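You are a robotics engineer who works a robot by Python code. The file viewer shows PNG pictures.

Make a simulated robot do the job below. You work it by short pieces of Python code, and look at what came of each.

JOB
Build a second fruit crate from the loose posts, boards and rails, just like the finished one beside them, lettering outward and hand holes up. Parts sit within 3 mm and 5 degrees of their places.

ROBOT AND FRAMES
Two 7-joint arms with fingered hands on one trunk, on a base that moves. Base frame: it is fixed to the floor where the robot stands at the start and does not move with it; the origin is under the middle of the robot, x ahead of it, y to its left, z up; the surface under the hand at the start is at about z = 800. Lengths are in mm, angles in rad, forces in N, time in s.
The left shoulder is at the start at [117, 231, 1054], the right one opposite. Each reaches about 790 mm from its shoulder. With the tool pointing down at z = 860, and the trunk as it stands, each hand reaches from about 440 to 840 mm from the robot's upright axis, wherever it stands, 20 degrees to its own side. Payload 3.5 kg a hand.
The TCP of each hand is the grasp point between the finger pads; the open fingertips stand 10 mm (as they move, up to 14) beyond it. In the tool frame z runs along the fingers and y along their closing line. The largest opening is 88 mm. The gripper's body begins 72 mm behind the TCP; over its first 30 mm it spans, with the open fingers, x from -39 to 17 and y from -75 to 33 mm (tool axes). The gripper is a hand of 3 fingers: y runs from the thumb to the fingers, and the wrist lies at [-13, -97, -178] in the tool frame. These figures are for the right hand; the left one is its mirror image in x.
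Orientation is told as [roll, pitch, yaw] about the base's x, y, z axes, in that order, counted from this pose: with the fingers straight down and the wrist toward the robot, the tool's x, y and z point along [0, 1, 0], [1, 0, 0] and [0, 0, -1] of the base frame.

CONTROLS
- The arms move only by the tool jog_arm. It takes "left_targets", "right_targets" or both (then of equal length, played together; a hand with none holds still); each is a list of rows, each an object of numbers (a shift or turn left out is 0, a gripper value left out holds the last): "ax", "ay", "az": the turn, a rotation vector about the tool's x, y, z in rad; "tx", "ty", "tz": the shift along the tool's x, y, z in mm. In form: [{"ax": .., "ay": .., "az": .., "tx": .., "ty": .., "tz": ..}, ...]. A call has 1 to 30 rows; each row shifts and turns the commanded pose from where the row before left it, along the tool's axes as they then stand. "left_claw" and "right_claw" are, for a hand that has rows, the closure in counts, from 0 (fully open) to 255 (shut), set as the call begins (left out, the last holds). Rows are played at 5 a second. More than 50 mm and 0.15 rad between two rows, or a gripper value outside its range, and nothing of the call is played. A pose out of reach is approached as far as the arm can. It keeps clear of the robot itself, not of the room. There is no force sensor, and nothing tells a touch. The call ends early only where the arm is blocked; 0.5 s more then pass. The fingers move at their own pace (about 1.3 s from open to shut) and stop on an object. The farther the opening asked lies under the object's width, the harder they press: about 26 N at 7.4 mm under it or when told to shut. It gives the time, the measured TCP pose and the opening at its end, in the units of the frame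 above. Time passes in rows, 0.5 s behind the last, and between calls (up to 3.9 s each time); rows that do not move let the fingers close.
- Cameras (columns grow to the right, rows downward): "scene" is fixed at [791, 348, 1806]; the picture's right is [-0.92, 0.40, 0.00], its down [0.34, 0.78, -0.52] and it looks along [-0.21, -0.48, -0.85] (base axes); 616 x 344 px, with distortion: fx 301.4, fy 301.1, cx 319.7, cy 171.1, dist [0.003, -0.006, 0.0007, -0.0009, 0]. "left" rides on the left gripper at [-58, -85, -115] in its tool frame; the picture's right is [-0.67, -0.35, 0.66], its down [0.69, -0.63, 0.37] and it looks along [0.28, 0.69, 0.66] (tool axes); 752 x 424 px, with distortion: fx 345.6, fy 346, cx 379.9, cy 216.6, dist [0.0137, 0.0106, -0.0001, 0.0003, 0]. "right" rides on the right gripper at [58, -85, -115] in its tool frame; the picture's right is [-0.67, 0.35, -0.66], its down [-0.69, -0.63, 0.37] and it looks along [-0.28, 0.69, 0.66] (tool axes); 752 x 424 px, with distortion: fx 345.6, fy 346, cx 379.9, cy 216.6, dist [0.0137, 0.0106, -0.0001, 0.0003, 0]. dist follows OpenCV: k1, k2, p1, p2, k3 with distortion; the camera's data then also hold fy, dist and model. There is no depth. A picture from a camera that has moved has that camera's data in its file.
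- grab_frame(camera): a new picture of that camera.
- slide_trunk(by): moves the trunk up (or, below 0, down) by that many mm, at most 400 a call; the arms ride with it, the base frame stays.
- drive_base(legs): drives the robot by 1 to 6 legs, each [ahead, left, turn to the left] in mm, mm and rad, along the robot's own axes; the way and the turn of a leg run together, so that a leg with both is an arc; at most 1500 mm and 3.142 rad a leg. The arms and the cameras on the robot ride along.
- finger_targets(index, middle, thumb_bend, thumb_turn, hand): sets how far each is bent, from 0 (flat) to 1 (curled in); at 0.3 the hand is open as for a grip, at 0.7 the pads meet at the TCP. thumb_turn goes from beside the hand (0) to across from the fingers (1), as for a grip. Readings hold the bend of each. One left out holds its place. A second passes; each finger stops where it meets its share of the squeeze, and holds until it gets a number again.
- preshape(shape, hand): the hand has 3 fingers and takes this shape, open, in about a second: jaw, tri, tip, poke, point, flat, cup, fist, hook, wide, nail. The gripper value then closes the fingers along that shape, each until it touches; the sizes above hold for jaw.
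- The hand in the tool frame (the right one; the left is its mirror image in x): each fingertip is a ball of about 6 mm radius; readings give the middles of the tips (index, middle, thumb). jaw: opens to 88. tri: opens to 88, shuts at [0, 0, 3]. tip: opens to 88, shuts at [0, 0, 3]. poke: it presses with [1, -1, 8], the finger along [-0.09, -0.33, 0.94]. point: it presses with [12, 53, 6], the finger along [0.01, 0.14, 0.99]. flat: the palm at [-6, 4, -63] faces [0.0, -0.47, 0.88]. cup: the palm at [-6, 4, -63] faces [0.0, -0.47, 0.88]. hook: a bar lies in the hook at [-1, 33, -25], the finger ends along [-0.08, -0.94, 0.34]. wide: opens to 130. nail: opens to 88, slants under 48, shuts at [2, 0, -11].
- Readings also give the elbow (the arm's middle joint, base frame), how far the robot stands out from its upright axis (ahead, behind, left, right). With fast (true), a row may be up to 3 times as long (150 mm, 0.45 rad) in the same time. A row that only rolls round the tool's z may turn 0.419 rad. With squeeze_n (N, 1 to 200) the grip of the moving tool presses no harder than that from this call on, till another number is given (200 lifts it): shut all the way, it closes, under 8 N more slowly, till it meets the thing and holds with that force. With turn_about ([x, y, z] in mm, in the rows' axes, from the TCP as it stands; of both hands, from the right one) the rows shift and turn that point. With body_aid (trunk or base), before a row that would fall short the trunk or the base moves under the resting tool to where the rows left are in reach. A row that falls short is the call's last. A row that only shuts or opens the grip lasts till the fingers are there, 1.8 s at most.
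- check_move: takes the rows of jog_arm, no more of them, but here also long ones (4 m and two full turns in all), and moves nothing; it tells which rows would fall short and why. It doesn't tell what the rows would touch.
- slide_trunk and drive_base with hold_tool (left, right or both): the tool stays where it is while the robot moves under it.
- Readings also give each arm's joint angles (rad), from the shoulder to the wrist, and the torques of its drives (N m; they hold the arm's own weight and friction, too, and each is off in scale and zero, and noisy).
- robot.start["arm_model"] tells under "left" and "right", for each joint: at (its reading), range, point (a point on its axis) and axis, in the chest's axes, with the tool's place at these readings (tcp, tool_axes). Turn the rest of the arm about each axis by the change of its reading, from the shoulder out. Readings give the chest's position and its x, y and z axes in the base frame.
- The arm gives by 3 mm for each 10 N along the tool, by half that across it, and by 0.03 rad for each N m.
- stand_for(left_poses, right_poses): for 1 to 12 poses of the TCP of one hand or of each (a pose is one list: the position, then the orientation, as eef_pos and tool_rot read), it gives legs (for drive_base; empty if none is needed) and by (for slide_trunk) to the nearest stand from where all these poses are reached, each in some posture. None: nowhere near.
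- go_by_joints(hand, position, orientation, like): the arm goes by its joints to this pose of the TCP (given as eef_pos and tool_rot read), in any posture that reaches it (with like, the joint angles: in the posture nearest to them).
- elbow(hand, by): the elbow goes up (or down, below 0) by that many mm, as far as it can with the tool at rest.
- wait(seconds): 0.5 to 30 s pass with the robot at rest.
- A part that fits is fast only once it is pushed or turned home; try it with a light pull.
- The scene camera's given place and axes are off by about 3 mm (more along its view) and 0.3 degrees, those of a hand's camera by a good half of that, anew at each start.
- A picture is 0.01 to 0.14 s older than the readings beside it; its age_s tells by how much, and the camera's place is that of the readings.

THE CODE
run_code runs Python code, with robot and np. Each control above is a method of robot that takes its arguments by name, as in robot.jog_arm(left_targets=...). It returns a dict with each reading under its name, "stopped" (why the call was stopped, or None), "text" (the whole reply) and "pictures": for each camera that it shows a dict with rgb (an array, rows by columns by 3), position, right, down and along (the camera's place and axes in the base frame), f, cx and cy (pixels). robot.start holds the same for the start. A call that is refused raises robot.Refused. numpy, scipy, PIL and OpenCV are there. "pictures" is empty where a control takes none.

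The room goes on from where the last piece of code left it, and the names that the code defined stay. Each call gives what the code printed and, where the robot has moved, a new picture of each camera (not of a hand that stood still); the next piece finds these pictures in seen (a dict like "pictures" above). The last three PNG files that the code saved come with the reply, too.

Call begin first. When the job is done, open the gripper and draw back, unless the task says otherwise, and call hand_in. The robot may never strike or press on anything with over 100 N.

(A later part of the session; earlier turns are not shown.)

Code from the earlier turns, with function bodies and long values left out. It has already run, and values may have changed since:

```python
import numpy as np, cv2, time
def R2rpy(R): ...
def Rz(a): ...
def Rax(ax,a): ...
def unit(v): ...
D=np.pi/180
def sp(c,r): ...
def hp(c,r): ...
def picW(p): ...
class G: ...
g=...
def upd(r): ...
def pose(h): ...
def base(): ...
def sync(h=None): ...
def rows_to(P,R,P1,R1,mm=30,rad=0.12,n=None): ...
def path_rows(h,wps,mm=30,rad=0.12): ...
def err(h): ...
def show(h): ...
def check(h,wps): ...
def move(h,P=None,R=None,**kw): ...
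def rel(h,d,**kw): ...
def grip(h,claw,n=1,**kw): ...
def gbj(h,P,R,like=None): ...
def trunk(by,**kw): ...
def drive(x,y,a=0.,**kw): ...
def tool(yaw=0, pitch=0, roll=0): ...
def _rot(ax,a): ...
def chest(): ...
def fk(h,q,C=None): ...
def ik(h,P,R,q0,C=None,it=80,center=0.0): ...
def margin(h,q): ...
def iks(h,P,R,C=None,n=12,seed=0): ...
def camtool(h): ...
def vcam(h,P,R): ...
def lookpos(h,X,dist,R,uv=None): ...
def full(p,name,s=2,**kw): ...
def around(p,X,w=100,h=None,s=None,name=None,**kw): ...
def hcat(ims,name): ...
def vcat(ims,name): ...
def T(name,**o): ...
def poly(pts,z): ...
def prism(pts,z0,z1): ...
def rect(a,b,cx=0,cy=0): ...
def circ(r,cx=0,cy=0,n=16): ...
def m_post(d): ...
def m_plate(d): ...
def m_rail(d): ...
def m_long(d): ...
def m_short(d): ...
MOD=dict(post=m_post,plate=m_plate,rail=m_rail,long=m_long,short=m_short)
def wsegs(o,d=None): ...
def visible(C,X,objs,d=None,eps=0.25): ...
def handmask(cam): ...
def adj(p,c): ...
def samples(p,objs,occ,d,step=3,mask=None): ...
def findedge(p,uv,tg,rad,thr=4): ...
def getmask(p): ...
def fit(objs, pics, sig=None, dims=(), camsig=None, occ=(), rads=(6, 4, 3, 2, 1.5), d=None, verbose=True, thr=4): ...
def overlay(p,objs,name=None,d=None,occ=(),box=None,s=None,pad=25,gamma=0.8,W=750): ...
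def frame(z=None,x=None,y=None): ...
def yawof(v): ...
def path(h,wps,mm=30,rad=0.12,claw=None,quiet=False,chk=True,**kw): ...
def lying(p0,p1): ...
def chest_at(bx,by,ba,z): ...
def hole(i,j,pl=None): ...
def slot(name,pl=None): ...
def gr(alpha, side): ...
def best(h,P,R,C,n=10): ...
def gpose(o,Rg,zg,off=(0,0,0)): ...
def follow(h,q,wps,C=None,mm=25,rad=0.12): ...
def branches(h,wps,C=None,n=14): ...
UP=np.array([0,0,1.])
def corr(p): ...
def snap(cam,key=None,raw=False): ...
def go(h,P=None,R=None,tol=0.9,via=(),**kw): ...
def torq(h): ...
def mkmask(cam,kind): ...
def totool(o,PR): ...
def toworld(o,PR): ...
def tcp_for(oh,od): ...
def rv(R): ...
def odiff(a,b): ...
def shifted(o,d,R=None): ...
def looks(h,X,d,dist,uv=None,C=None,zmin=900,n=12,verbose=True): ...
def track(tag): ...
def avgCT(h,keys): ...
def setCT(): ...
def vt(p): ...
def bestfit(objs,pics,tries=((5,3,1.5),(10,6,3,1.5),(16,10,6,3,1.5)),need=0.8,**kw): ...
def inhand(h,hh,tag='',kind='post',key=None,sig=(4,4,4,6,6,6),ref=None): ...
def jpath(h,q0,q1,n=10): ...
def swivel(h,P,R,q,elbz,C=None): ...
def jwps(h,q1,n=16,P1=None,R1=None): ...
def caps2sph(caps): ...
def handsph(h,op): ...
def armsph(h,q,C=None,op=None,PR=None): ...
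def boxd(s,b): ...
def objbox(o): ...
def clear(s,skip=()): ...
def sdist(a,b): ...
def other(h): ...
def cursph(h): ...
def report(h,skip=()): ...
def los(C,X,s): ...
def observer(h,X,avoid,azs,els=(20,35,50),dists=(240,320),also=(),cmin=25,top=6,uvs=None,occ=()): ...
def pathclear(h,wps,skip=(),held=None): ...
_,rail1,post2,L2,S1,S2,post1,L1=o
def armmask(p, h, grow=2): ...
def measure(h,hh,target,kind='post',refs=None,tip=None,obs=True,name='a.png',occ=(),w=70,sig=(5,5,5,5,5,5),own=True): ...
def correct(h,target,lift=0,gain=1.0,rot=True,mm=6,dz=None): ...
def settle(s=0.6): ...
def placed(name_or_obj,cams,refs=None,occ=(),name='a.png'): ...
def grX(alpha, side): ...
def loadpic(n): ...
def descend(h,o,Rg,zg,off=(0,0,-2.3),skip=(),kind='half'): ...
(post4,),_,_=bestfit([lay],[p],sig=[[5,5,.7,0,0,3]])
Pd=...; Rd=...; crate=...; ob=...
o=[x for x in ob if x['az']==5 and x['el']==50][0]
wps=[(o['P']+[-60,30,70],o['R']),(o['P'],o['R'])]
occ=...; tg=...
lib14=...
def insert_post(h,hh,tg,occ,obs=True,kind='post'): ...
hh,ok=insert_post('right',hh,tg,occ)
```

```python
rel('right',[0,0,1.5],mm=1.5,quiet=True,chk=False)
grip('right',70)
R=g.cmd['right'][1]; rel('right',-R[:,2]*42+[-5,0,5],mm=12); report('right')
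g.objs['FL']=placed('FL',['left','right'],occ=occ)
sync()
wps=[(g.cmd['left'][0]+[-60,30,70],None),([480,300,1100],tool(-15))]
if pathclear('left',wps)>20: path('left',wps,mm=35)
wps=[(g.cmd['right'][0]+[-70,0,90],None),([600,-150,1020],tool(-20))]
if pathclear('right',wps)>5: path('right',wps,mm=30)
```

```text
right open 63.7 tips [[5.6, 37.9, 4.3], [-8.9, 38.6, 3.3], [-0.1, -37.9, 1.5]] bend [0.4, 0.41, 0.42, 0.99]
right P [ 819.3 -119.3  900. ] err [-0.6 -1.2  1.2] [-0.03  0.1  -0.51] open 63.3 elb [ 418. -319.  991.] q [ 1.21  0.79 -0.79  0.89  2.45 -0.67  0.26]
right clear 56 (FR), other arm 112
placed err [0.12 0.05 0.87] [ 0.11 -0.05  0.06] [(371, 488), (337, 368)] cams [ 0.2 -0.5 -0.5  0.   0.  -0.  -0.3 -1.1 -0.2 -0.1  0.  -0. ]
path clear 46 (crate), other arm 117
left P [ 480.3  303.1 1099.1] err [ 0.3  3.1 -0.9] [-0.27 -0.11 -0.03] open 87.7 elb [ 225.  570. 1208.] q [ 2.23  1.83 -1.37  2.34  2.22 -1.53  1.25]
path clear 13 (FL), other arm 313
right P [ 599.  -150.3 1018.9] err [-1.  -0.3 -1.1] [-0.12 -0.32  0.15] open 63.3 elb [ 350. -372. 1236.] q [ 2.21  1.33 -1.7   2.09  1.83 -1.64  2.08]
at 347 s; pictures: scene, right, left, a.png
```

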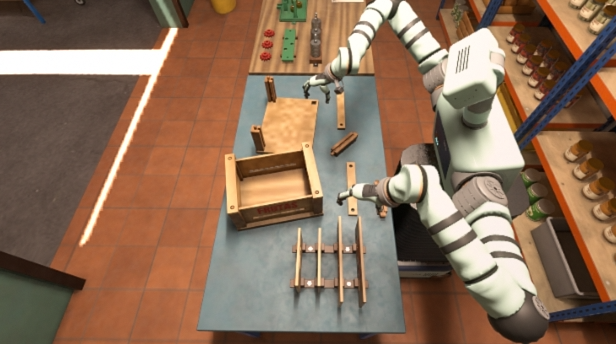

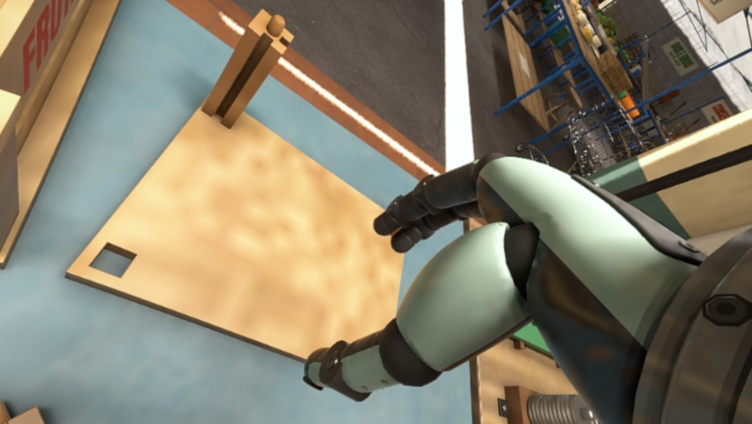

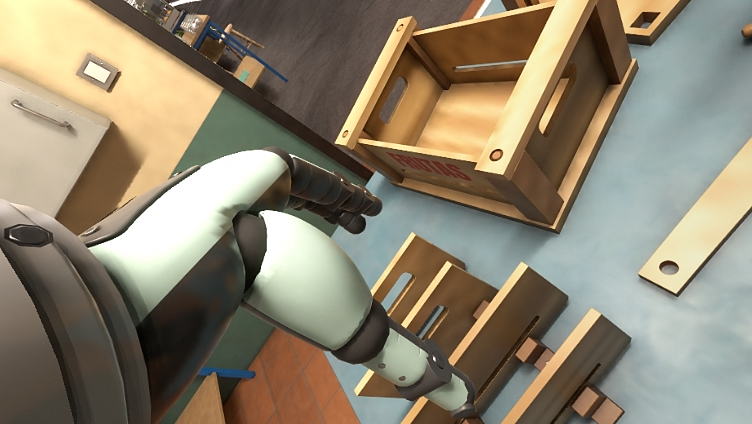

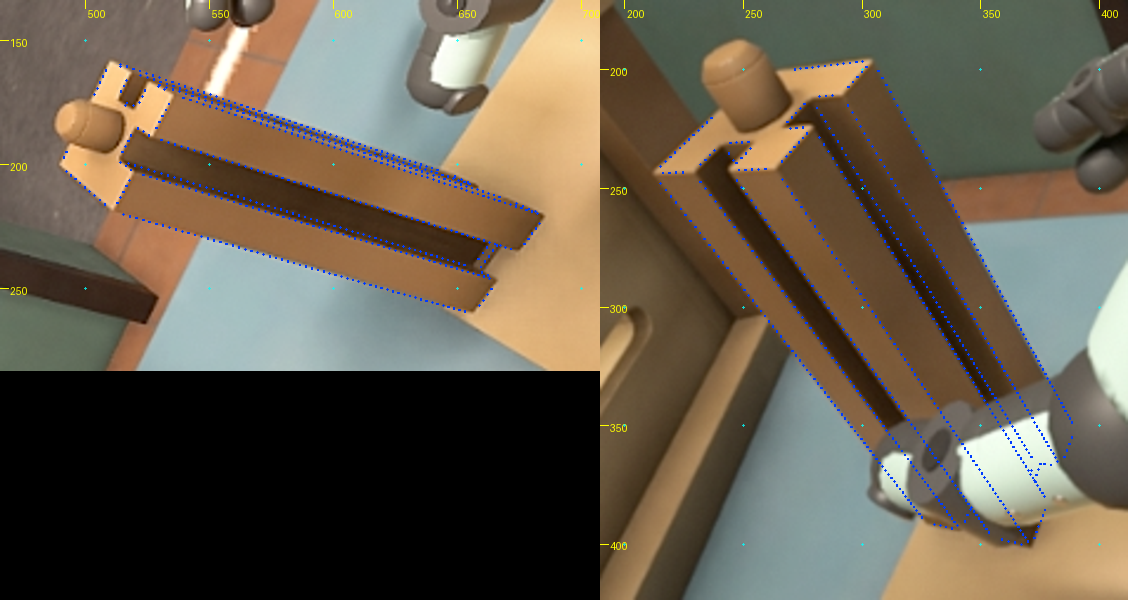

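```python
drive(-30,40,0)
Rg=grX(0,-1); post4=('post',np.array([*post4[1][:2],815.4]),post4[2]); Pp,Rp=gpose(post4,Rg,76,(0,0,-3))
Pd,Rd=gpose(slot('NL'),Rg,76,(0,0,-3)); print(Pp,Pd)
sync('right'); wps=[(Pp+80*UP,Rp),(Pp,Rp),(Pp+100*UP,Rp),(Pd+[-70,-60,70],Rd),(Pd+[0,0,40],Rd),(Pd,Rd)]
print(check('right',wps)[:200]); qs,at=follow('right',g.st['right_joint angles'],wps)
print(at if qs is None else [(q.round(2),fk('right',q)[2][3].round(0)) for q in at])
for q in iks('right',Pd,Rd,n=16): print('  ',q.round(2),margin('right',q).round(2),fk('right',q)[2][3].round(0),clear(armsph('right',q,op=32),skip=['post4']))
go('right',Pp+80*UP,Rp); grip('right',85)
p=snap('right'); p['mask']=mkmask('right','half')
(post4,),_,_=bestfit([post4],[p],sig=[[5,5,.7,0,0,3]]); print(post4[1],g.frac,g.x[:6])
```

```text
base [-33.465  37.833  -0.002]
[501.052 -87.046 818.4  ] [639.585 -65.962 892.6  ]
every row is in reach
right fingertips at the last pose, as now bent (base frame): [[592.0, -337.0, 898.0], [592.0, -338.0, 884.0], [525.0, -302.0, 893.0]]
[(array([ 2.1 ,  0.82, -1.87,  1.88,  1.88, -1.78,  2.85]), array([ 339., -270., 1205.])), (array([ 1.93,  0.73, -1.9 ,  1.83,  1.69, -1.72,  2.92]), array([ 358., -260., 1151.])), (array([ 2.15,  0.83, -1.87,  1.88,  1.92, -1.78,  2.82]), array([ 333., -271., 1219.])), (array([ 1.03,  1.27, -1.06,  1.72,  0.75,  0.36,  2.  ]), array([ 227., -446., 1031.])), (array([ 1.24,  0.98, -1.24,  1.36,  0.75,  0.41,  1.99]), array([ 295., -378., 1011.])), (array([ 1.2 ,  0.92, -1.28,  1.27,  0.73,  0.5 ,  1.93]), array([ 298., -366.,  991.]))]
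   [ 1.24  0.93 -1.36  1.27  0.81  0.54  1.87] 1.14 [ 302. -365. 1000.] (np.float64(24.459006894597138), 'rail2')
   [ 1.4   0.94 -1.64  1.27 -1.72 -0.69 -1.09] 0.92 [ 316. -357. 1032.] (np.float64(24.448495752427547), 'rail2')
   [ 0.78  0.39 -0.09  1.25  1.95 -0.78  0.51] 0.79 [ 245. -277.  852.] (np.float64(-6.4302912429160415), 'table')
   [ 1.33 -0.3   1.52  1.27  1.14 -1.86  0.47] 0.1 [295. -73. 929.] (np.float64(24.42212276942894), 'rail2')
right P [501.  -87.3 897.7] err [-0.  -0.3 -0.7] [-0.36  0.29  0.1 ] open 63.3 elb [ 339. -266. 1215.] q [ 2.14  0.81 -1.91  1.9   1.89 -1.74  2.84]
right open 59.1 tips [[4.7, 36.2, 3.6], [-10.4, 35.8, 2.9], [0.0, -34.9, 1.8]] bend [0.42, 0.43, 0.45, 0.99]
[ 449.327 -140.358  815.771] 0.9230769230769231 [2.269 0.174 0.371 0.    0.    0.041]
at 352 s; pictures: scene, right, left
```

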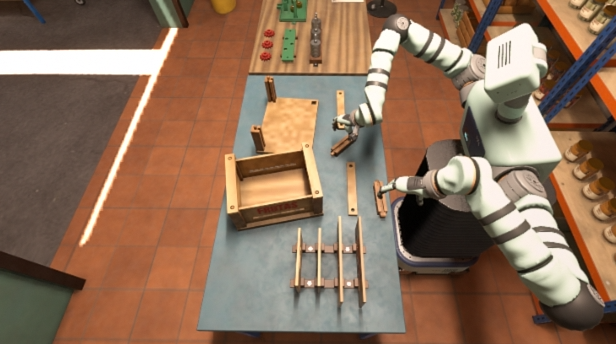

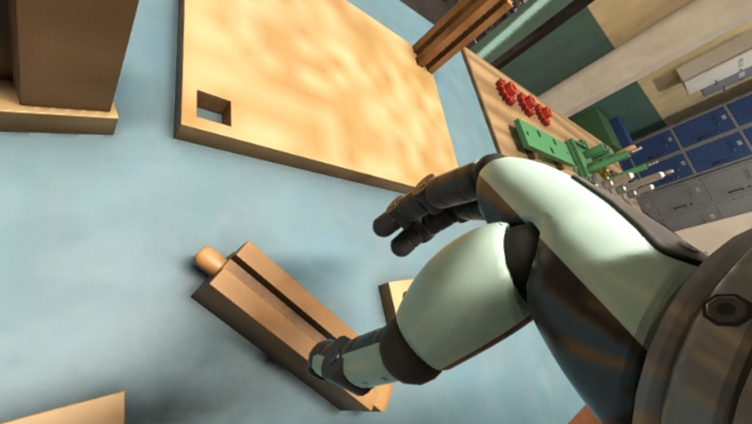

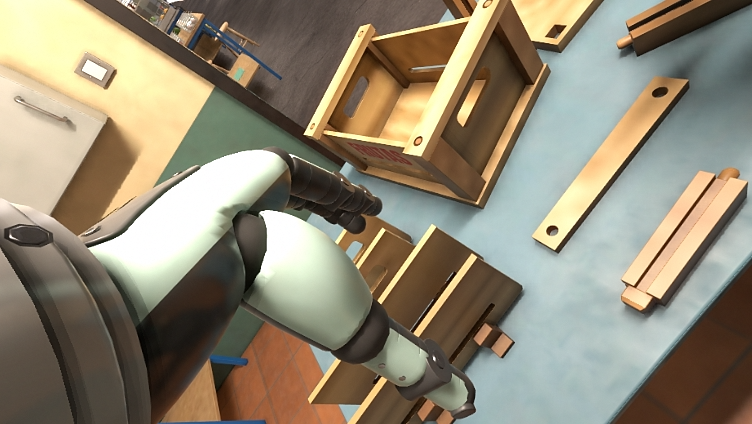

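```python
hh=descend('right',post4,Rg,74,off=(0,0,-3),skip=['post4','table'])
grip('right',255,squeeze_n=8)
hh=inhand('right',hh,'gripped')
rel('right',[0,0,10],mm=4)
hh=inhand('right',hh,'lifted')
for i in range(4):
    settle(3); hh=inhand('right',hh); print(g.st['right_fingertips'])
```

```text
to go [ -1.4  -0.1 -26.6] frac 0.87
to go [-0.1 -0.1  0.1] frac 0.88
tcp in part frame [ 2.9 -0.  74.1]
right clear 39 (rail1), other arm 258
right open 27.4 tips [[5.5, 16.4, 3.3], [-8.0, 17.6, 2.6], [-0.6, -20.6, 2.5]] bend [0.6, 0.59, 0.57, 1.0]
gripped t 358.4 open 27.4 held [-74.1  -0.    3.5] [ 0.74  0.32 -0.12] inl 0.89 of 382
right P [501.5 -89.2 827.2] err [ 0.2 -0.2 -1.7] [-0.28  0.18  0.17] open 25.5 elb [ 355. -255. 1172.] q [ 2.    0.73 -1.96  1.86  1.72 -1.68  2.92]
lifted t 359.4 open 25.5 held [-74.1  -0.7   5.4] [1.15 1.64 0.38] inl 0.89 of 382
 t 362.4 open 27.3 held [-74.4   0.5   6. ] [ 1.91  2.45 -0.88] inl 0.92 of 370
[[5.5, 16.4, 3.3], [-8.0, 17.6, 2.6], [-0.9, -21.4, 2.5]]
 t 365.4 open 26.9 held [-74.4   0.5   5.9] [ 1.91  2.4  -0.83] inl 0.92 of 370
[[5.5, 16.4, 3.3], [-8.0, 17.6, 2.6], [-0.9, -21.4, 2.5]]
 t 368.4 open 26.1 held [-74.2   0.2   5.3] [ 1.81  1.72 -0.44] inl 0.90 of 376
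[[5.5, 16.4, 3.3], [-8.0, 17.6, 2.6], [-0.6, -20.9, 3.0]]
 t 371.4 open 26.1 held [-74.2   0.2   5.3] [ 1.81  1.72 -0.44] inl 0.90 of 376
[[5.5, 16.4, 3.3], [-8.0, 17.6, 2.6], [-0.6, -20.9, 3.0]]
at 371 s; pictures: scene, right
```

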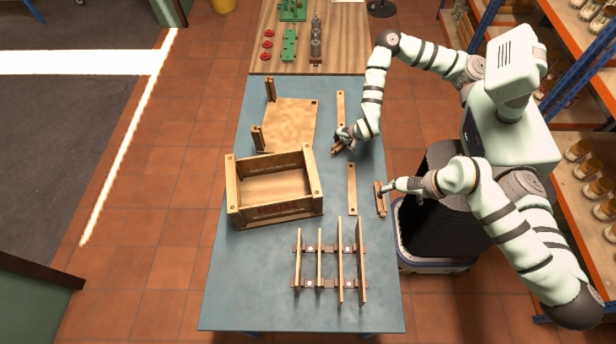

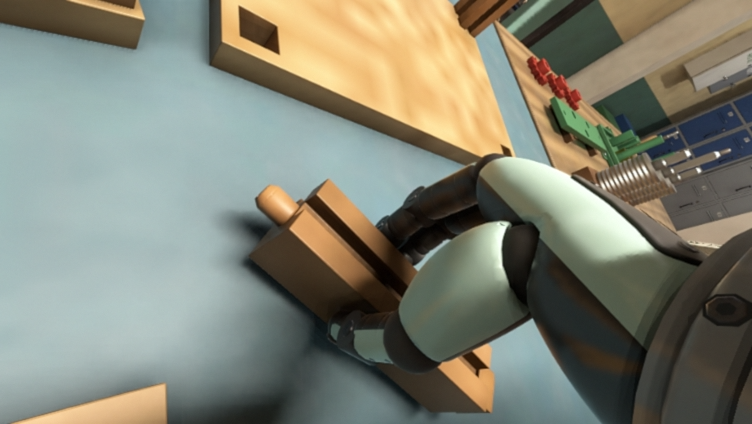

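```python
g.objs.pop('post4')
Pd,Rd=tcp_for(hh,slot('NL')); sync('right')
wps=[(g.cmd['right'][0]+90*UP,None),(Pd+[-70,-60,60],Rd)]
if pathclear('right',wps,held=hh,skip=['table'])>12:
    path('right',wps,mm=20,rad=0.1); report('right')
    hh=inhand('right',hh); Pd,Rd=tcp_for(hh,slot('NL'))
    go('right',Pd+38*UP,Rd,mm=15); report('right')
    q=ik('right',Pd,Rd,g.st['right_joint angles'])[0]; av=np.vstack([armsph('right',q),cursph('right')]); print(clear(armsph('right',q)))
    ob=observer('left',slot('NL')[1]+5*UP,av,azs=(-55,-40,-25,-10,5),els=(20,30,40,50),dists=(240,300,360),uvs=[(540,200),(560,100),(640,230),(470,110)],occ=[crate])
```

```text
path clear 43 (rail2), other arm 230
right P [ 569.4 -125.3  949.8] err [-0.4  0.7 -1.1] [ 0.34 -0.22  0.18] open 25.7 elb [ 210. -442.  985.] q [ 0.81  1.18 -0.75  1.74  0.17  0.2   2.52]
right clear 90 (rail2), other arm 418
 t 376.9 open 25.7 held [-74.4   2.1   2.7] [ 0.6  -0.9  -1.19] inl 0.74 of 374
right P [639.5 -66.2 928.9] err [ 0.6  0.5 -0.1] [-0.11  0.25  0.11] open 25.9 elb [ 277. -379.  969.] q [ 1.05  0.91 -0.92  1.4   0.14  0.27  2.51]
right clear 40 (crate), other arm 403
(np.float64(21.658353759021296), 'rail2')
5 20 240 turn 47 clear 25 [536.  15. 894.] [ 2.01  0.23 -1.87  1.58  1.45 -2.19  2.51]
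5 20 240 turn 57 clear 25 [554. -16. 928.] [ 1.88  0.28 -1.79  1.64  0.96 -2.23  2.43]
5 30 300 turn 24 clear 58 [483.  -0. 891.] [ 2.06  0.39 -1.73  1.77  1.58 -1.88  2.5 ]
-10 30 300 turn 19 clear 43 [508.  39. 896.] [ 1.92  0.62 -1.64  1.91  1.27 -1.69  2.07]
-10 30 300 turn 28 clear 49 [497.  55. 894.] [ 1.9   0.63 -1.68  2.02  1.29 -1.94  2.65]
-10 20 300 turn 36 clear 46 [504.  39. 887.] [ 1.89  0.54 -1.72  1.97  1.12 -1.91  2.12]
at 379 s; pictures: scene, right
```

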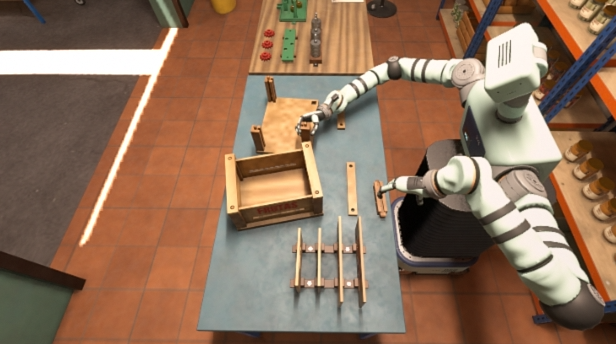

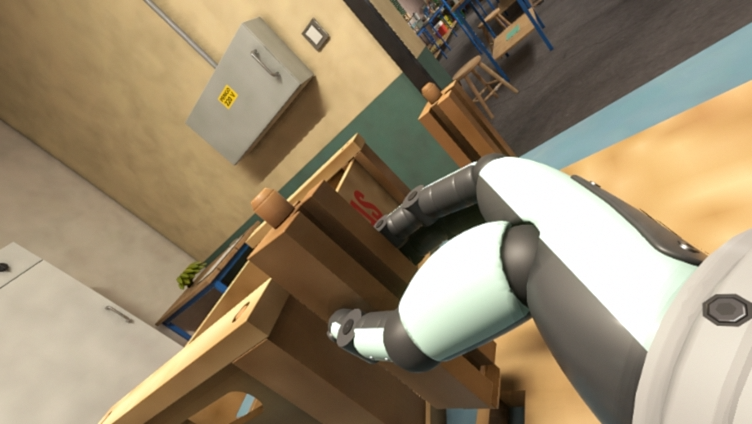

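```python
o=[x for x in ob if x['az']==5 and x['el']==30][0]; sync('left')
wps=[(o['P']+[-20,40,130],o['R']),(o['P'],o['R'])]
if pathclear('left',wps)>20:
    path('left',wps,mm=30); report('left'); settle()
    tg=slot('NL'); occ=[crate,g.objs['FR'],g.objs['FL']]
    hh=measure('right',hh,tg,tip=g.tip,occ=occ)
```

```text
path clear 58 (rail1), other arm 88
left P [483.9  -1.2 889.3] err [ 0.7 -1.  -1.5] [0.32 0.03 0.02] open 87.7 elb [ 352.  219. 1187.] q [ 2.13  0.37 -1.79  1.77  1.6  -1.8   2.51]
left clear 57 (rail1), other arm 86
t 383.6 tip err [[-1.65, -2.27, 36.79]] rot [0.14 0.02 0.86] inl 0.71 [(306, 423), (250, 315)] held [-74.2   2.1   2.6] open 25.9 tcp [638.1 -66.9 929. ]
at 384 s; pictures: scene, left, a.png
```

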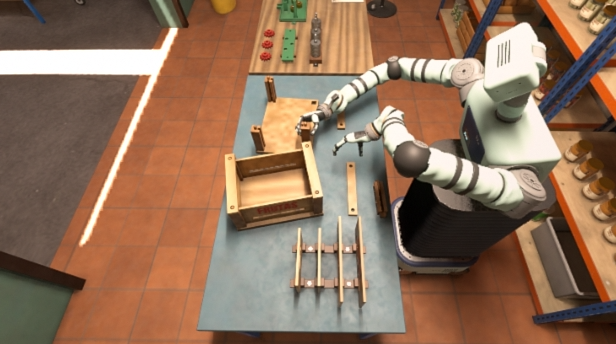

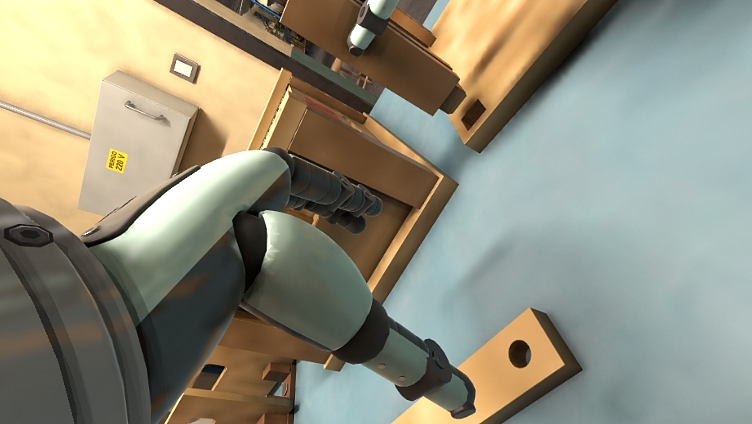

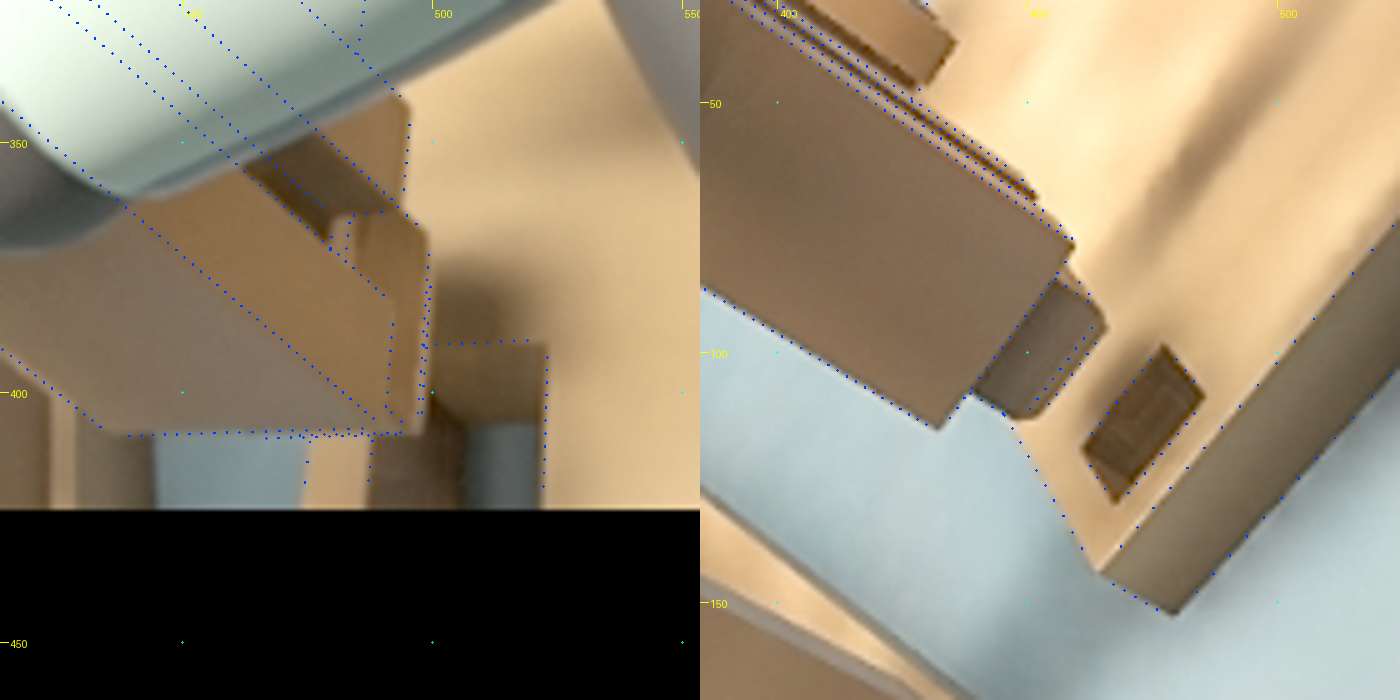

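```python
hh,ok=insert_post('right',hh,tg,occ); print(ok); report('right',['plate'])
```

```text
t 385.4 tip err [[-0.19, -0.11, 19.31]] rot [ 0.4  -0.21 -0.76] inl 0.70 [(315, 432), (278, 308)] held [-74.    2.2   2.3] open 25.9 tcp [638.7 -64.8 910.4]
t 387.0 tip err [[-0.76, -0.14, 12.42]] rot [ 0.34 -0.02 -0.72] inl 0.69 [(306, 392), (259, 290)] held [-74.1   2.2   2.4] open 25.7 tcp [640.5 -65.6 903.6]
   dT [ 0.03 -0.28  0.04  0.04  0.07  0.01  0.  ]
t 388.9 tip err [[-1.68, 2.59, 7.15]] rot [-0.27 -0.18  1.84] inl 0.73 [(228, 391), (214, 291)] held [-73.8   0.9   0.3] open 25.8 tcp [640.6 -64.  898.4]
   dT [-0.08 -0.28  0.09  0.3   0.08 -0.1   0.  ]
t 390.6 tip err [[0.02, 0.13, 0.95]] rot [-0.05 -0.03 -0.93] inl 0.74 [(314, 388), (257, 281)] held [-73.6   2.2   1.8] open 25.9 tcp [640.8 -64.2 892.3]
   dT [-2.57 -0.85 -2.4  -0.7  -0.28 -0.64 -0.15]
t 391.8 tip err [[0.0, 0.22, 1.09]] rot [-0.19 -0.19 -0.49] inl 0.69 [(308, 394), (222, 281)] held [-72.6   2.1   1.9] open 26.1 tcp [641.  -64.  891.2]
   dT [-3.5  -1.28 -3.65 -0.84 -0.45 -0.84 -0.23]
t 393.0 tip err [[0.05, 0.22, 1.0]] rot [-0.2  -0.14 -0.42] inl 0.70 [(296, 393), (225, 279)] held [-71.7   2.1   2. ] open 26.2 tcp [639.9 -63.1 890. ]
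   dT [-4.32 -1.7  -4.35 -0.65 -0.56 -0.9  -0.25]
t 394.0 tip err [[0.23, 0.49, 0.72]] rot [-0.07 -0.24 -0.13] inl 0.69 [(298, 395), (226, 276)] held [-70.    2.1   2.5] open 25.8 tcp [639.3 -63.5 888.2]
   dT [-4.25 -2.08 -4.4  -0.75 -0.58 -0.92 -0.25]
True
right clear 23 (rail2), other arm 87
at 394 s; pictures: scene, right, a.png
```

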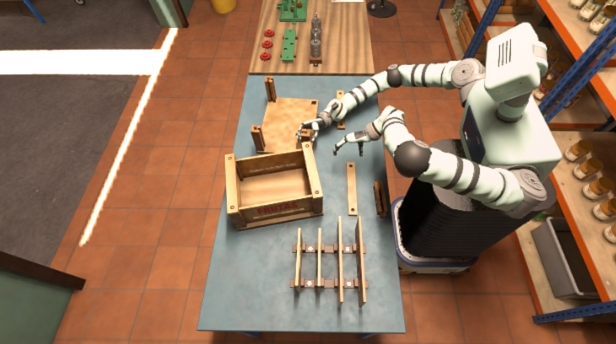

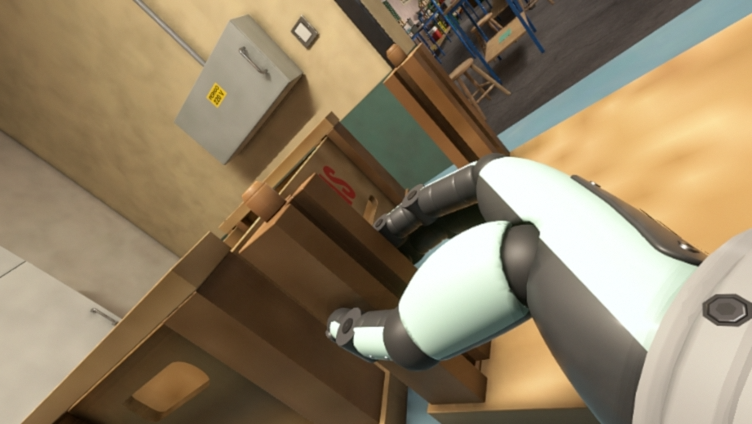

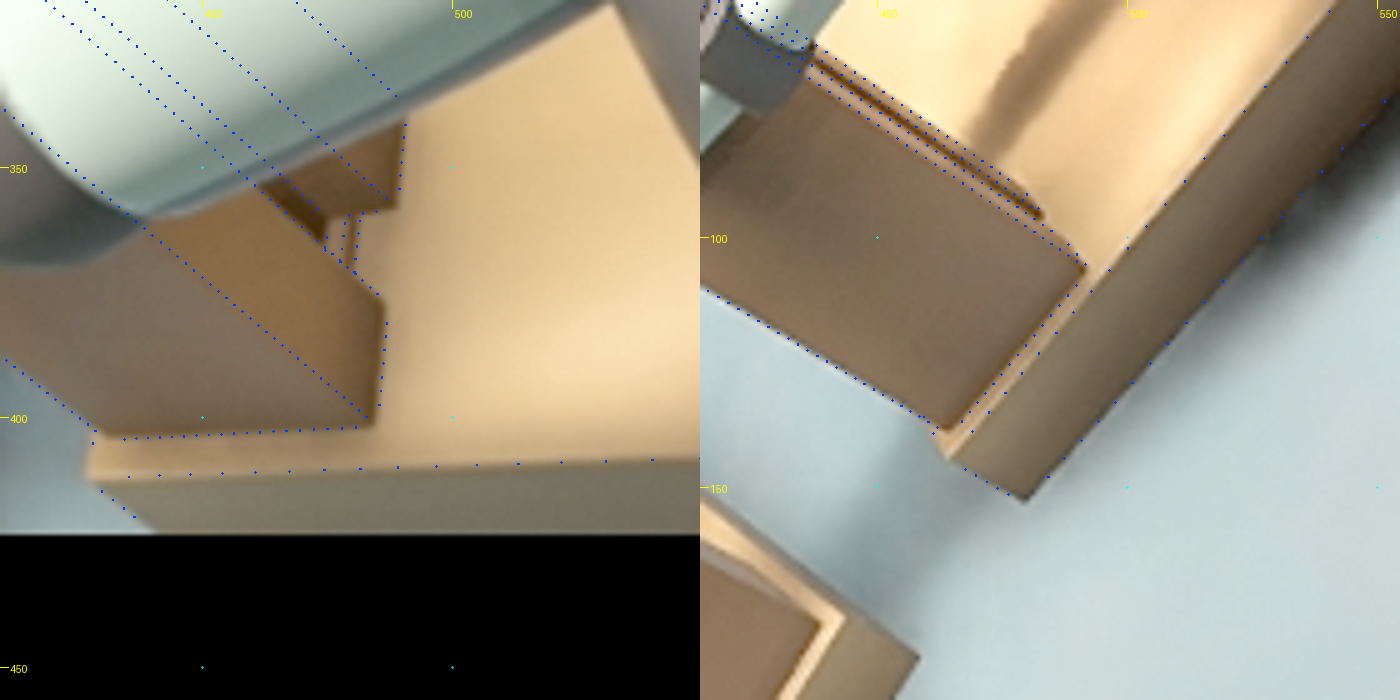

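```python
rel('right',[0,0,2],mm=1.5,quiet=True,chk=False)
grip('right',70)
R=g.cmd['right'][1]; rel('right',-R[:,2]*50+[0,0,15],mm=12); report('right')
g.objs['NL']=placed('NL',['left','right'],occ=occ)
sync()
wps=[(g.cmd['left'][0]+[-20,40,130],None),([420,240,1080],tool(0))]
if pathclear('left',wps)>20: path('left',wps,mm=35)
wps=[(g.cmd['right'][0]+[-50,-30,100],None),([500,-260,1060],tool(10))]
if pathclear('right',wps)>5: path('right',wps,mm=30)
```

```text
right open 63.1 tips [[5.5, 36.3, 4.2], [-8.7, 36.7, 4.2], [0.3, -37.9, 2.7]] bend [0.41, 0.41, 0.42, 0.99]
right P [ 633.4 -114.3  901.1] err [-0.8 -0.3 -0.5] [-0.    0.26 -0.39] open 63.6 elb [ 258. -397.  963.] q [ 0.97  0.96 -0.91  1.35  0.13  0.4   2.44]
right clear 36 (rail2), other arm 100
placed err [-0.89  0.66  0.54] [ 0.14  0.07 -0.  ] [(316, 364), (264, 354)] cams [-0.2  0.6 -0.6  0.1  0.   0.  -0.7 -1.4 -1.3 -0.   0.2 -0.1]
path clear 61 (rail1), other arm 103
left P [ 420.6  242.3 1077.2] err [ 0.6  2.3 -2.8] [-0.34  0.   -0.19] open 87.7 elb [ 195.  514. 1230.] q [ 2.25  1.56 -1.46  2.28  2.05 -1.64  1.74]
own ik fails at 1
Traceback (most recent call last):
  File "code71", line 10, in <module>
    if pathclear('right',wps)>5: path('right',wps,mm=30)
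       ^^^^^^^^^^^^^^^^^^^^^^^^
TypeError: '>' not supported between instances of 'NoneType' and 'int'
at 400 s; pictures: scene, right, left, a.png
```

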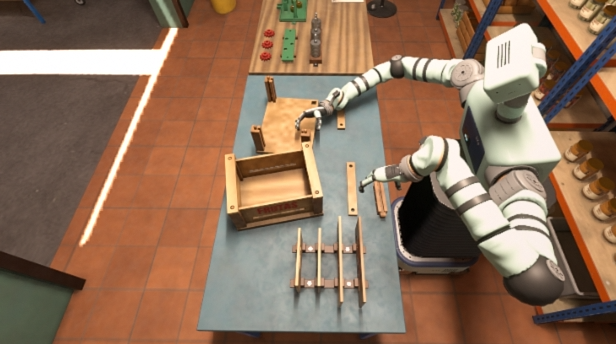

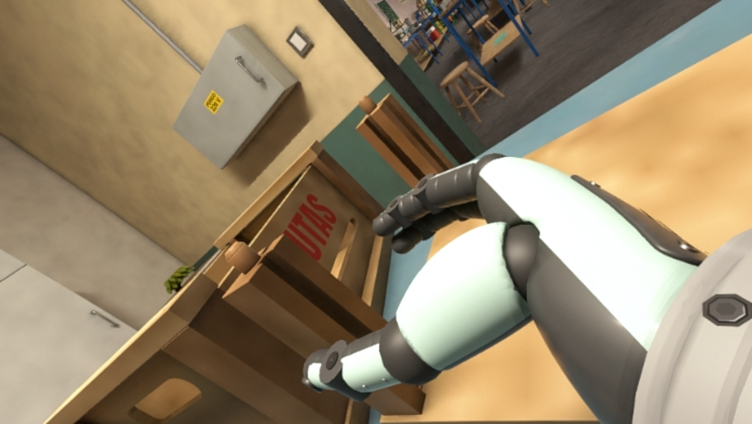

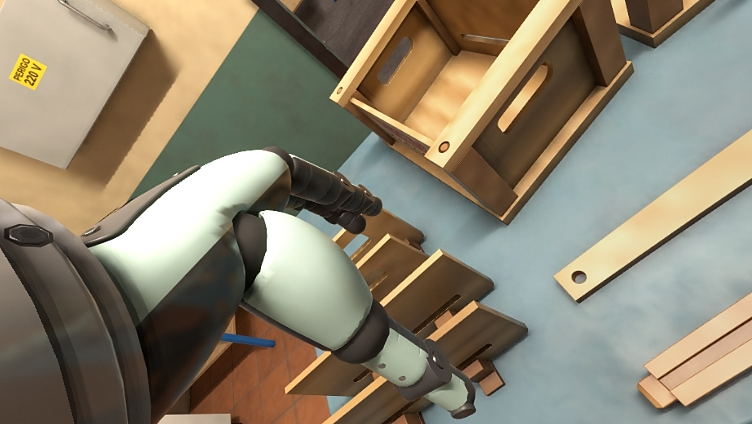

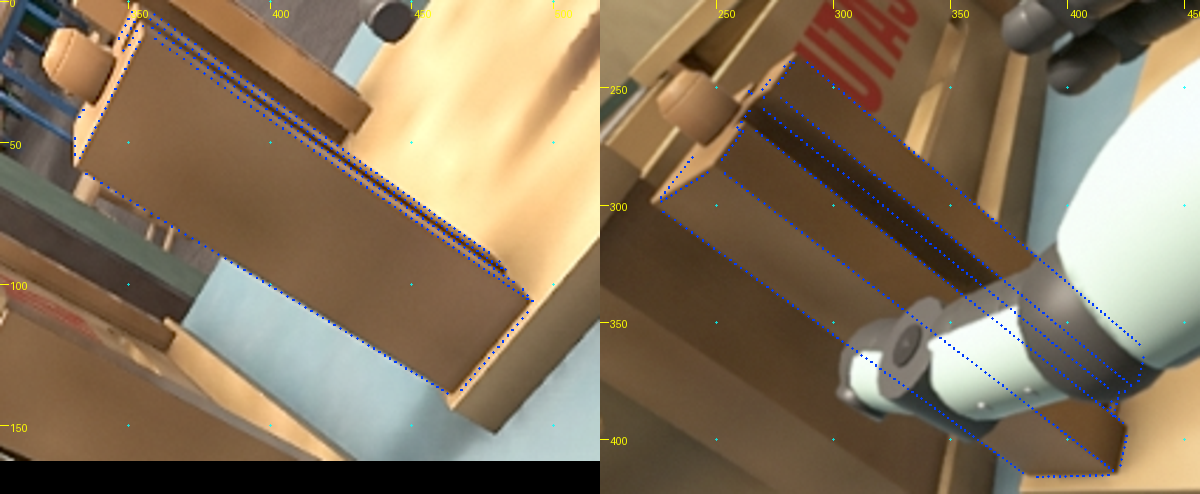

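```python
sync('right'); wps=[(g.cmd['right'][0]+[-20,-40,40],None),(g.cmd['right'][0]+[-60,-60,150],None)]
print(pathclear('right',wps)); path('right',wps,mm=30)
def jmove(h,P,R,like,elbz=None,n=10,cmin=20,held=None,mm=35,rad=0.14,skip=()):
    P=np.asarray(P,float); q1,ok=ik(h,P,R,like)
    if not ok: raise RuntimeError('no ik')
    if elbz: q1=swivel(h,P,R,q1,elbz)
    q0=np.array(g.st[h+'_joint angles']); o=cursph(other(h)); w=(1e9,''); da=1e9
    for t in np.linspace(0,1,25):
        q=q0+(q1-q0)*t; s=armsph(h,q)
        if held is not None:
            V=wsegs(toworld(held,fk(h,q)[:2])).reshape(-1,3); s=np.vstack([s,np.c_[V,np.zeros(len(V))]])
        w=min(w,clear(s,skip)); da=min(da,sdist(s,o))
    print('joint path clear %.0f (%s) other arm %.0f'%(*w,da),q1.round(2))
    if min(w[0],da)<cmin: raise RuntimeError('too close')
    path(h,jwps(h,q1,n,P,R),mm=mm,rad=rad)
jmove('right',[480,-230,1090],tool(10),[1.6,1.4,-1.1,2.1,1.8,-1.5,1.5],elbz=1200)
Rg=gr(0,-1); post2=('post',np.array([*post2[1][:2],815.4]),post2[2]); Pp,Rp=gpose(post2,Rg,76,(0,0,-3)); print(Pp,R2rpy(Rp)/D)
for b in ((-120,-100),(-120,-200)):
  C=chest_at(*b,0,1080)
  for q in iks('left',Pp,Rp,C,n=10): print(b,q.round(2),margin('left',q).round(2),fk('left',q,C)[2][3].round(0),clear(armsph('left',q,C,op=58),skip=['post2','table']))
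```

```text
path clear 30 (NL), other arm 385
30.44408253685433
right P [ 571.8 -171.7 1051.3] err [-2.7  2.2  1.2] [ 0.    0.   -0.11] open 63.6 elb [ 197. -470. 1074.] q [ 1.03  1.46 -0.87  1.79  0.31  0.29  2.67]
joint path clear 127 (NL) other arm 329 [ 1.94  1.63 -1.25  2.    2.05 -1.5   1.14]
right P [ 481.4 -232.  1089.3] err [ 1.4 -2.  -0.7] [ 0.15 -0.21 -0.11] open 63.9 elb [ 164. -446. 1230.] q [ 2.41  1.64 -1.8   2.    2.05 -1.32  1.07]
[368.219 125.059 818.4  ] [0.    0.    2.764]
(-120, -100) [ 1.33  1.35 -1.35  2.27  1.09 -1.41  1.93] 0.24 [ 158.  384. 1079.] (np.float64(39.96620041063939), 'rail1')
(-120, -100) [ 1.5   1.36 -1.56  2.27 -2.83  1.33 -1.91] 0.03 [ 166.  377. 1105.] (np.float64(39.96619622589947), 'rail1')
(-120, -200) [ 1.26  1.64 -1.38  2.21  1.02 -1.01  1.61] 0.3 [  88.  319. 1118.] (np.float64(39.96620111004742), 'rail1')
(-120, -200) [ 0.87  1.58 -0.91  2.2  -2.66  1.13 -2.23] 0.21 [  75.  326. 1082.] (np.float64(39.96620477400236), 'rail1')
(-120, -200) [ 1.3   1.64 -1.44  2.21 -2.66  1.   -2.05] 0.2 [  89.  318. 1121.] (np.float64(39.966196838487924), 'rail1')
(-120, -200) [ 1.97 -0.32  2.23  2.2  -0.2  -1.58 -1.18] 0.08 [ 231. -142. 1070.] (np.float64(39.96620102381102), 'rail1')
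at 407 s; pictures: scene, right
```

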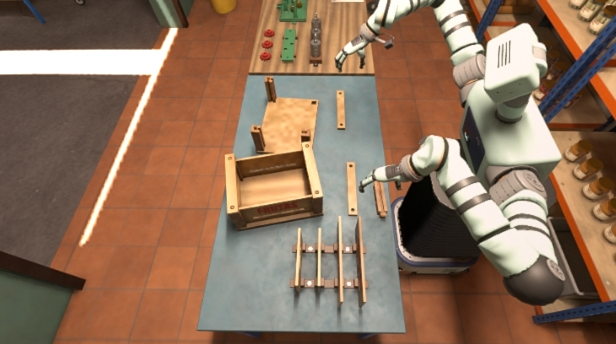

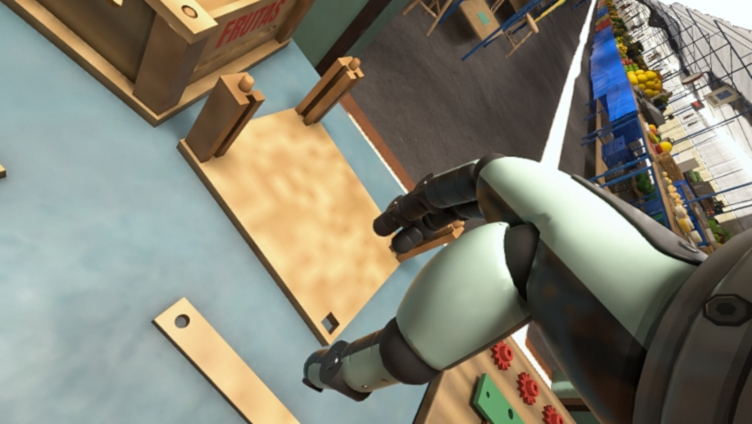

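```python
drive(-130,-130,0)
sync('left'); wps=[(Pp+90*UP,Rp)]; pathclear('left',wps)
go('left',Pp+80*UP,Rp); grip('left',85)
p=snap('left'); p['mask']=mkmask('left','half')
(post2,),_,_=bestfit([post2],[p],sig=[[5,5,.7,0,0,3]]); print(post2[1],g.frac,g.x[:6]); overlay(p,[post2],'a.png')
hh=descend('left',post2,Rg,74,off=(0,0,-3),skip=['post2','table'])
```

```text
base [-131.297 -130.158    0.002]
path clear 74 (post2), other arm 333
left P [368.  125.4 898.3] err [-0.2  0.3 -0.1] [-0.27 -0.3   0.19] open 87.7 elb [ 111.  358. 1164.] q [ 1.8   1.56 -1.66  2.29  1.32 -1.23  1.76]
left open 59.6 tips [[-4.5, 35.2, 3.4], [8.5, 34.7, 3.7], [0.8, -35.6, 2.6]] bend [0.43, 0.43, 0.43, 0.99]
[364.782 201.273 816.345] 0.9375 [ 0.228  0.303  0.945  0.     0.    -0.051]
to go [ -0.5  -1.1 -25.5] frac 0.92
to go [-0.7 -0.3  0.1] frac 0.86
tcp in part frame [ 0.8  2.9 73.8]
left clear 38 (rail1), other arm 453
at 418 s; pictures: scene, right, left, a.png
```

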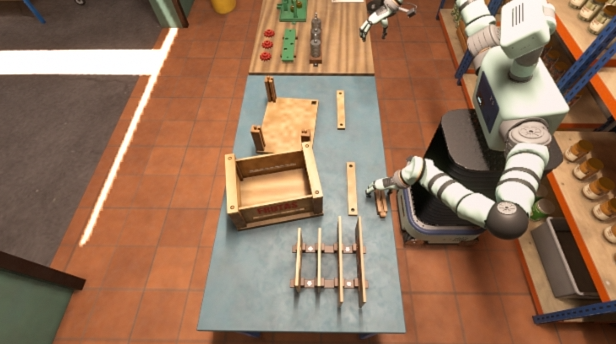

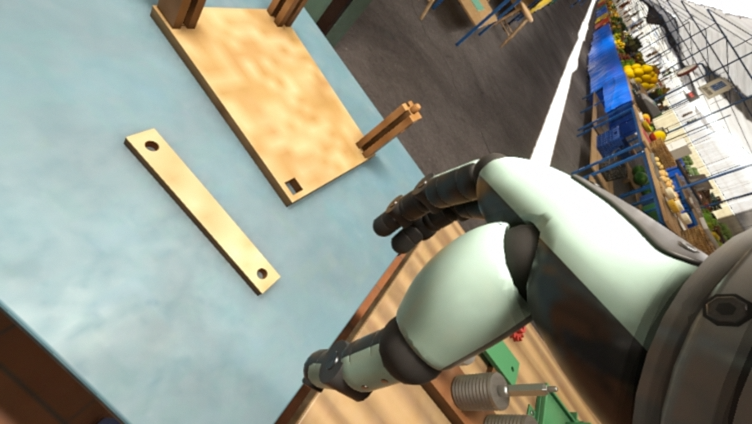

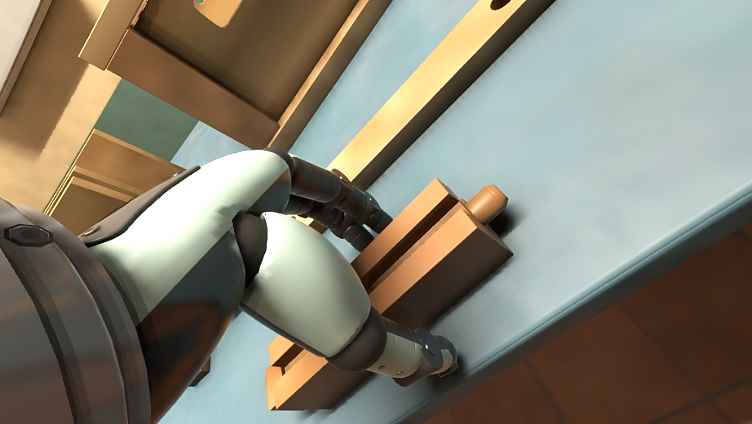

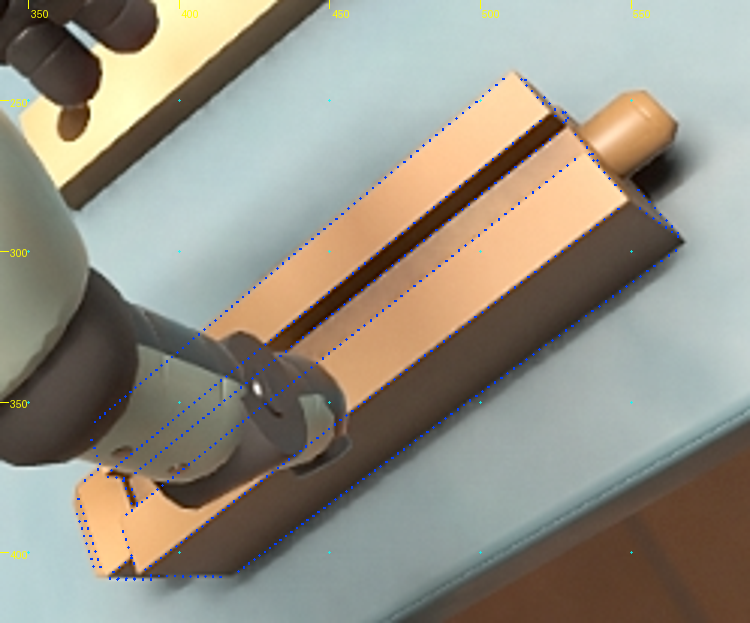

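```python
grip('left',255,squeeze_n=8)
hh=inhand('left',hh,'gripped')
rel('left',[10,0,10],mm=4)
hh=inhand('left',hh,'lifted')
rel('left',[25,-10,2],mm=10)
for i in range(3):
    settle(3); hh=inhand('left',hh); print(g.st['left_fingertips'])
```

```text
left open 25.6 tips [[-5.5, 14.8, 3.0], [8.7, 17.6, 3.4], [-0.2, -22.2, 3.4]] bend [0.61, 0.6, 0.56, 1.0]
gripped t 419.6 open 25.6 held [73.9 -1.   3.3] [ 0.76 -0.27  0.6 ] inl 0.86 of 376
left P [379.5 125.9 829.5] err [0.8 0.8 0.8] [ 0.25 -0.42 -0.04] open 22.3 elb [ 138.  351. 1127.] q [ 1.62  1.45 -1.67  2.21  1.07 -1.16  1.84]
lifted t 420.9 open 22.3 held [73.6 -1.1  7.1] [ 0.94 -2.67  0.29] inl 0.97 of 368
left P [405.2 115.1 831.2] err [1.6 0.  0.5] [ 0.24 -0.37 -0.04] open 22.3 elb [ 154.  343. 1127.] q [ 1.64  1.37 -1.66  2.11  1.12 -1.15  1.8 ]
 t 425.0 open 23.1 held [73.2 -2.5  7.2] [ 1.12 -2.77 -0.86] inl 0.95 of 375
[[-4.2, 16.3, 3.9], [9.2, 16.1, 3.5], [-0.7, -22.1, 2.1]]
 t 428.0 open 21.5 held [74.  -0.3  8.2] [ 0.45 -3.29  1.12] inl 0.97 of 357
[[-5.0, 14.7, 4.3], [9.2, 16.1, 3.5], [-0.4, -21.6, 3.1]]
 t 431.0 open 22.9 held [73.6 -1.9  8. ] [ 0.95 -3.41 -0.07] inl 0.98 of 367
[[-5.0, 14.7, 4.3], [9.2, 16.1, 3.5], [-1.6, -22.8, 2.7]]
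at 431 s; pictures: scene, left
```

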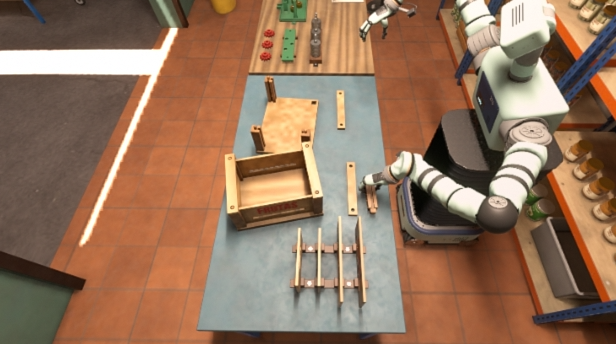

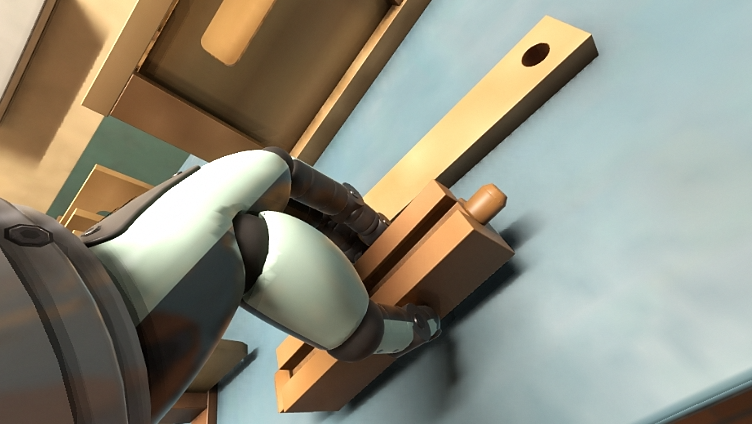

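```python
g.objs.pop('post2')
rel('left',[0,0,60],mm=15); hh=inhand('left',hh)
drive(-40,-420,0); hh=inhand('left',hh); report('left'); report('right')
Pd,Rd=tcp_for(hh,slot('NR')); sync('left')
wps=[(g.cmd['left'][0]+35*UP,None),(Pd+[-70,50,60],Rd)]
print(check('left',wps+[(Pd,Rd)])[:100])
c=pathclear('left',wps,held=hh,skip=['table'])
if c and c>12:
    path('left',wps,mm=20,rad=0.1); report('left')
    hh=inhand('left',hh); Pd,Rd=tcp_for(hh,slot('NR'))
    go('left',Pd+38*UP,Rd,mm=15); report('left')
    q=ik('left',Pd,Rd,g.st['left_joint angles'])[0]; av=np.vstack([armsph('left',q),cursph('left')]); print(clear(armsph('left',q)))
    ob=observer('right',slot('NR')[1]+5*UP,av,azs=(55,40,25,10,-5),els=(20,30,40),dists=(260,320),uvs=[(220,200),(200,100),(120,230),(290,110)],occ=[crate],cmin=35)
```

```text
left P [403.  115.7 891.7] err [-0.7  0.6  1. ] [ 0.25 -0.42 -0.04] open 23.3 elb [ 137.  345. 1157.] q [ 1.78  1.44 -1.64  2.15  1.32 -1.21  1.72]
 t 432.3 open 23.3 held [73.6 -1.8  8.3] [ 0.69 -3.6  -0.09] inl 0.97 of 368
base [ -37.509 -422.11     0.011]
 t 434.5 open 23.3 held [73.6 -1.8  8.4] [ 0.57 -3.64 -0.09] inl 0.96 of 367
left clear 70 (rail2), other arm 411
right clear 116 (shafts), other arm 411
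every row is in reach
left fingertips at the last pose, as now bent (base frame): [[444.0, -561.0, 8
path clear 45 (rail2), other arm 387
left P [ 550.2 -276.2  949.3] err [ 1.2 -2.4 -1.2] [ 0.23 -0.2  -0.02] open 24.4 elb [209.  41. 942.] q [ 0.75  1.   -0.52  1.67  2.53 -0.52  0.38]
left clear 89 (table), other arm 407
 t 438.6 open 24.4 held [73.9 -0.6  6.9] [ 0.28 -2.78  0.82] inl 0.95 of 363
left P [ 619.6 -322.8  929.2] err [0.6 1.3 0.5] [0.42 0.12 0.07] open 23.0 elb [268. -28. 924.] q [ 0.94  0.75 -0.56  1.32  2.46 -0.64  0.39]
left clear 63 (NL), other arm 381
(np.float64(33.35857551466859), 'table')
25 40 260 turn 7 clear 63 [ 537. -441.  876.] [ 1.94  0.8  -1.74  1.79  1.3  -1.05  1.71]
10 40 260 turn 8 clear 51 [ 510. -416.  876.] [ 2.03  0.66 -1.78  1.82  1.4  -1.32  2.18]
10 30 260 turn 19 clear 51 [ 517. -423.  877.] [ 2.02  0.61 -1.81  1.88  1.22 -1.52  2.11]
40 40 260 turn 10 clear 65 [ 572. -476.  881.] [ 1.87  0.91 -1.72  1.76  1.16 -0.9   1.65]
25 40 260 turn 13 clear 63 [ 533. -459.  879.] [ 1.94  0.82 -1.76  1.9   1.2  -1.26  2.22]
-5 30 260 turn 21 clear 47 [ 494. -393.  873.] [ 2.1   0.4  -1.84  1.76  1.53 -1.74  2.47]
at 442 s; pictures: scene, right, left
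```

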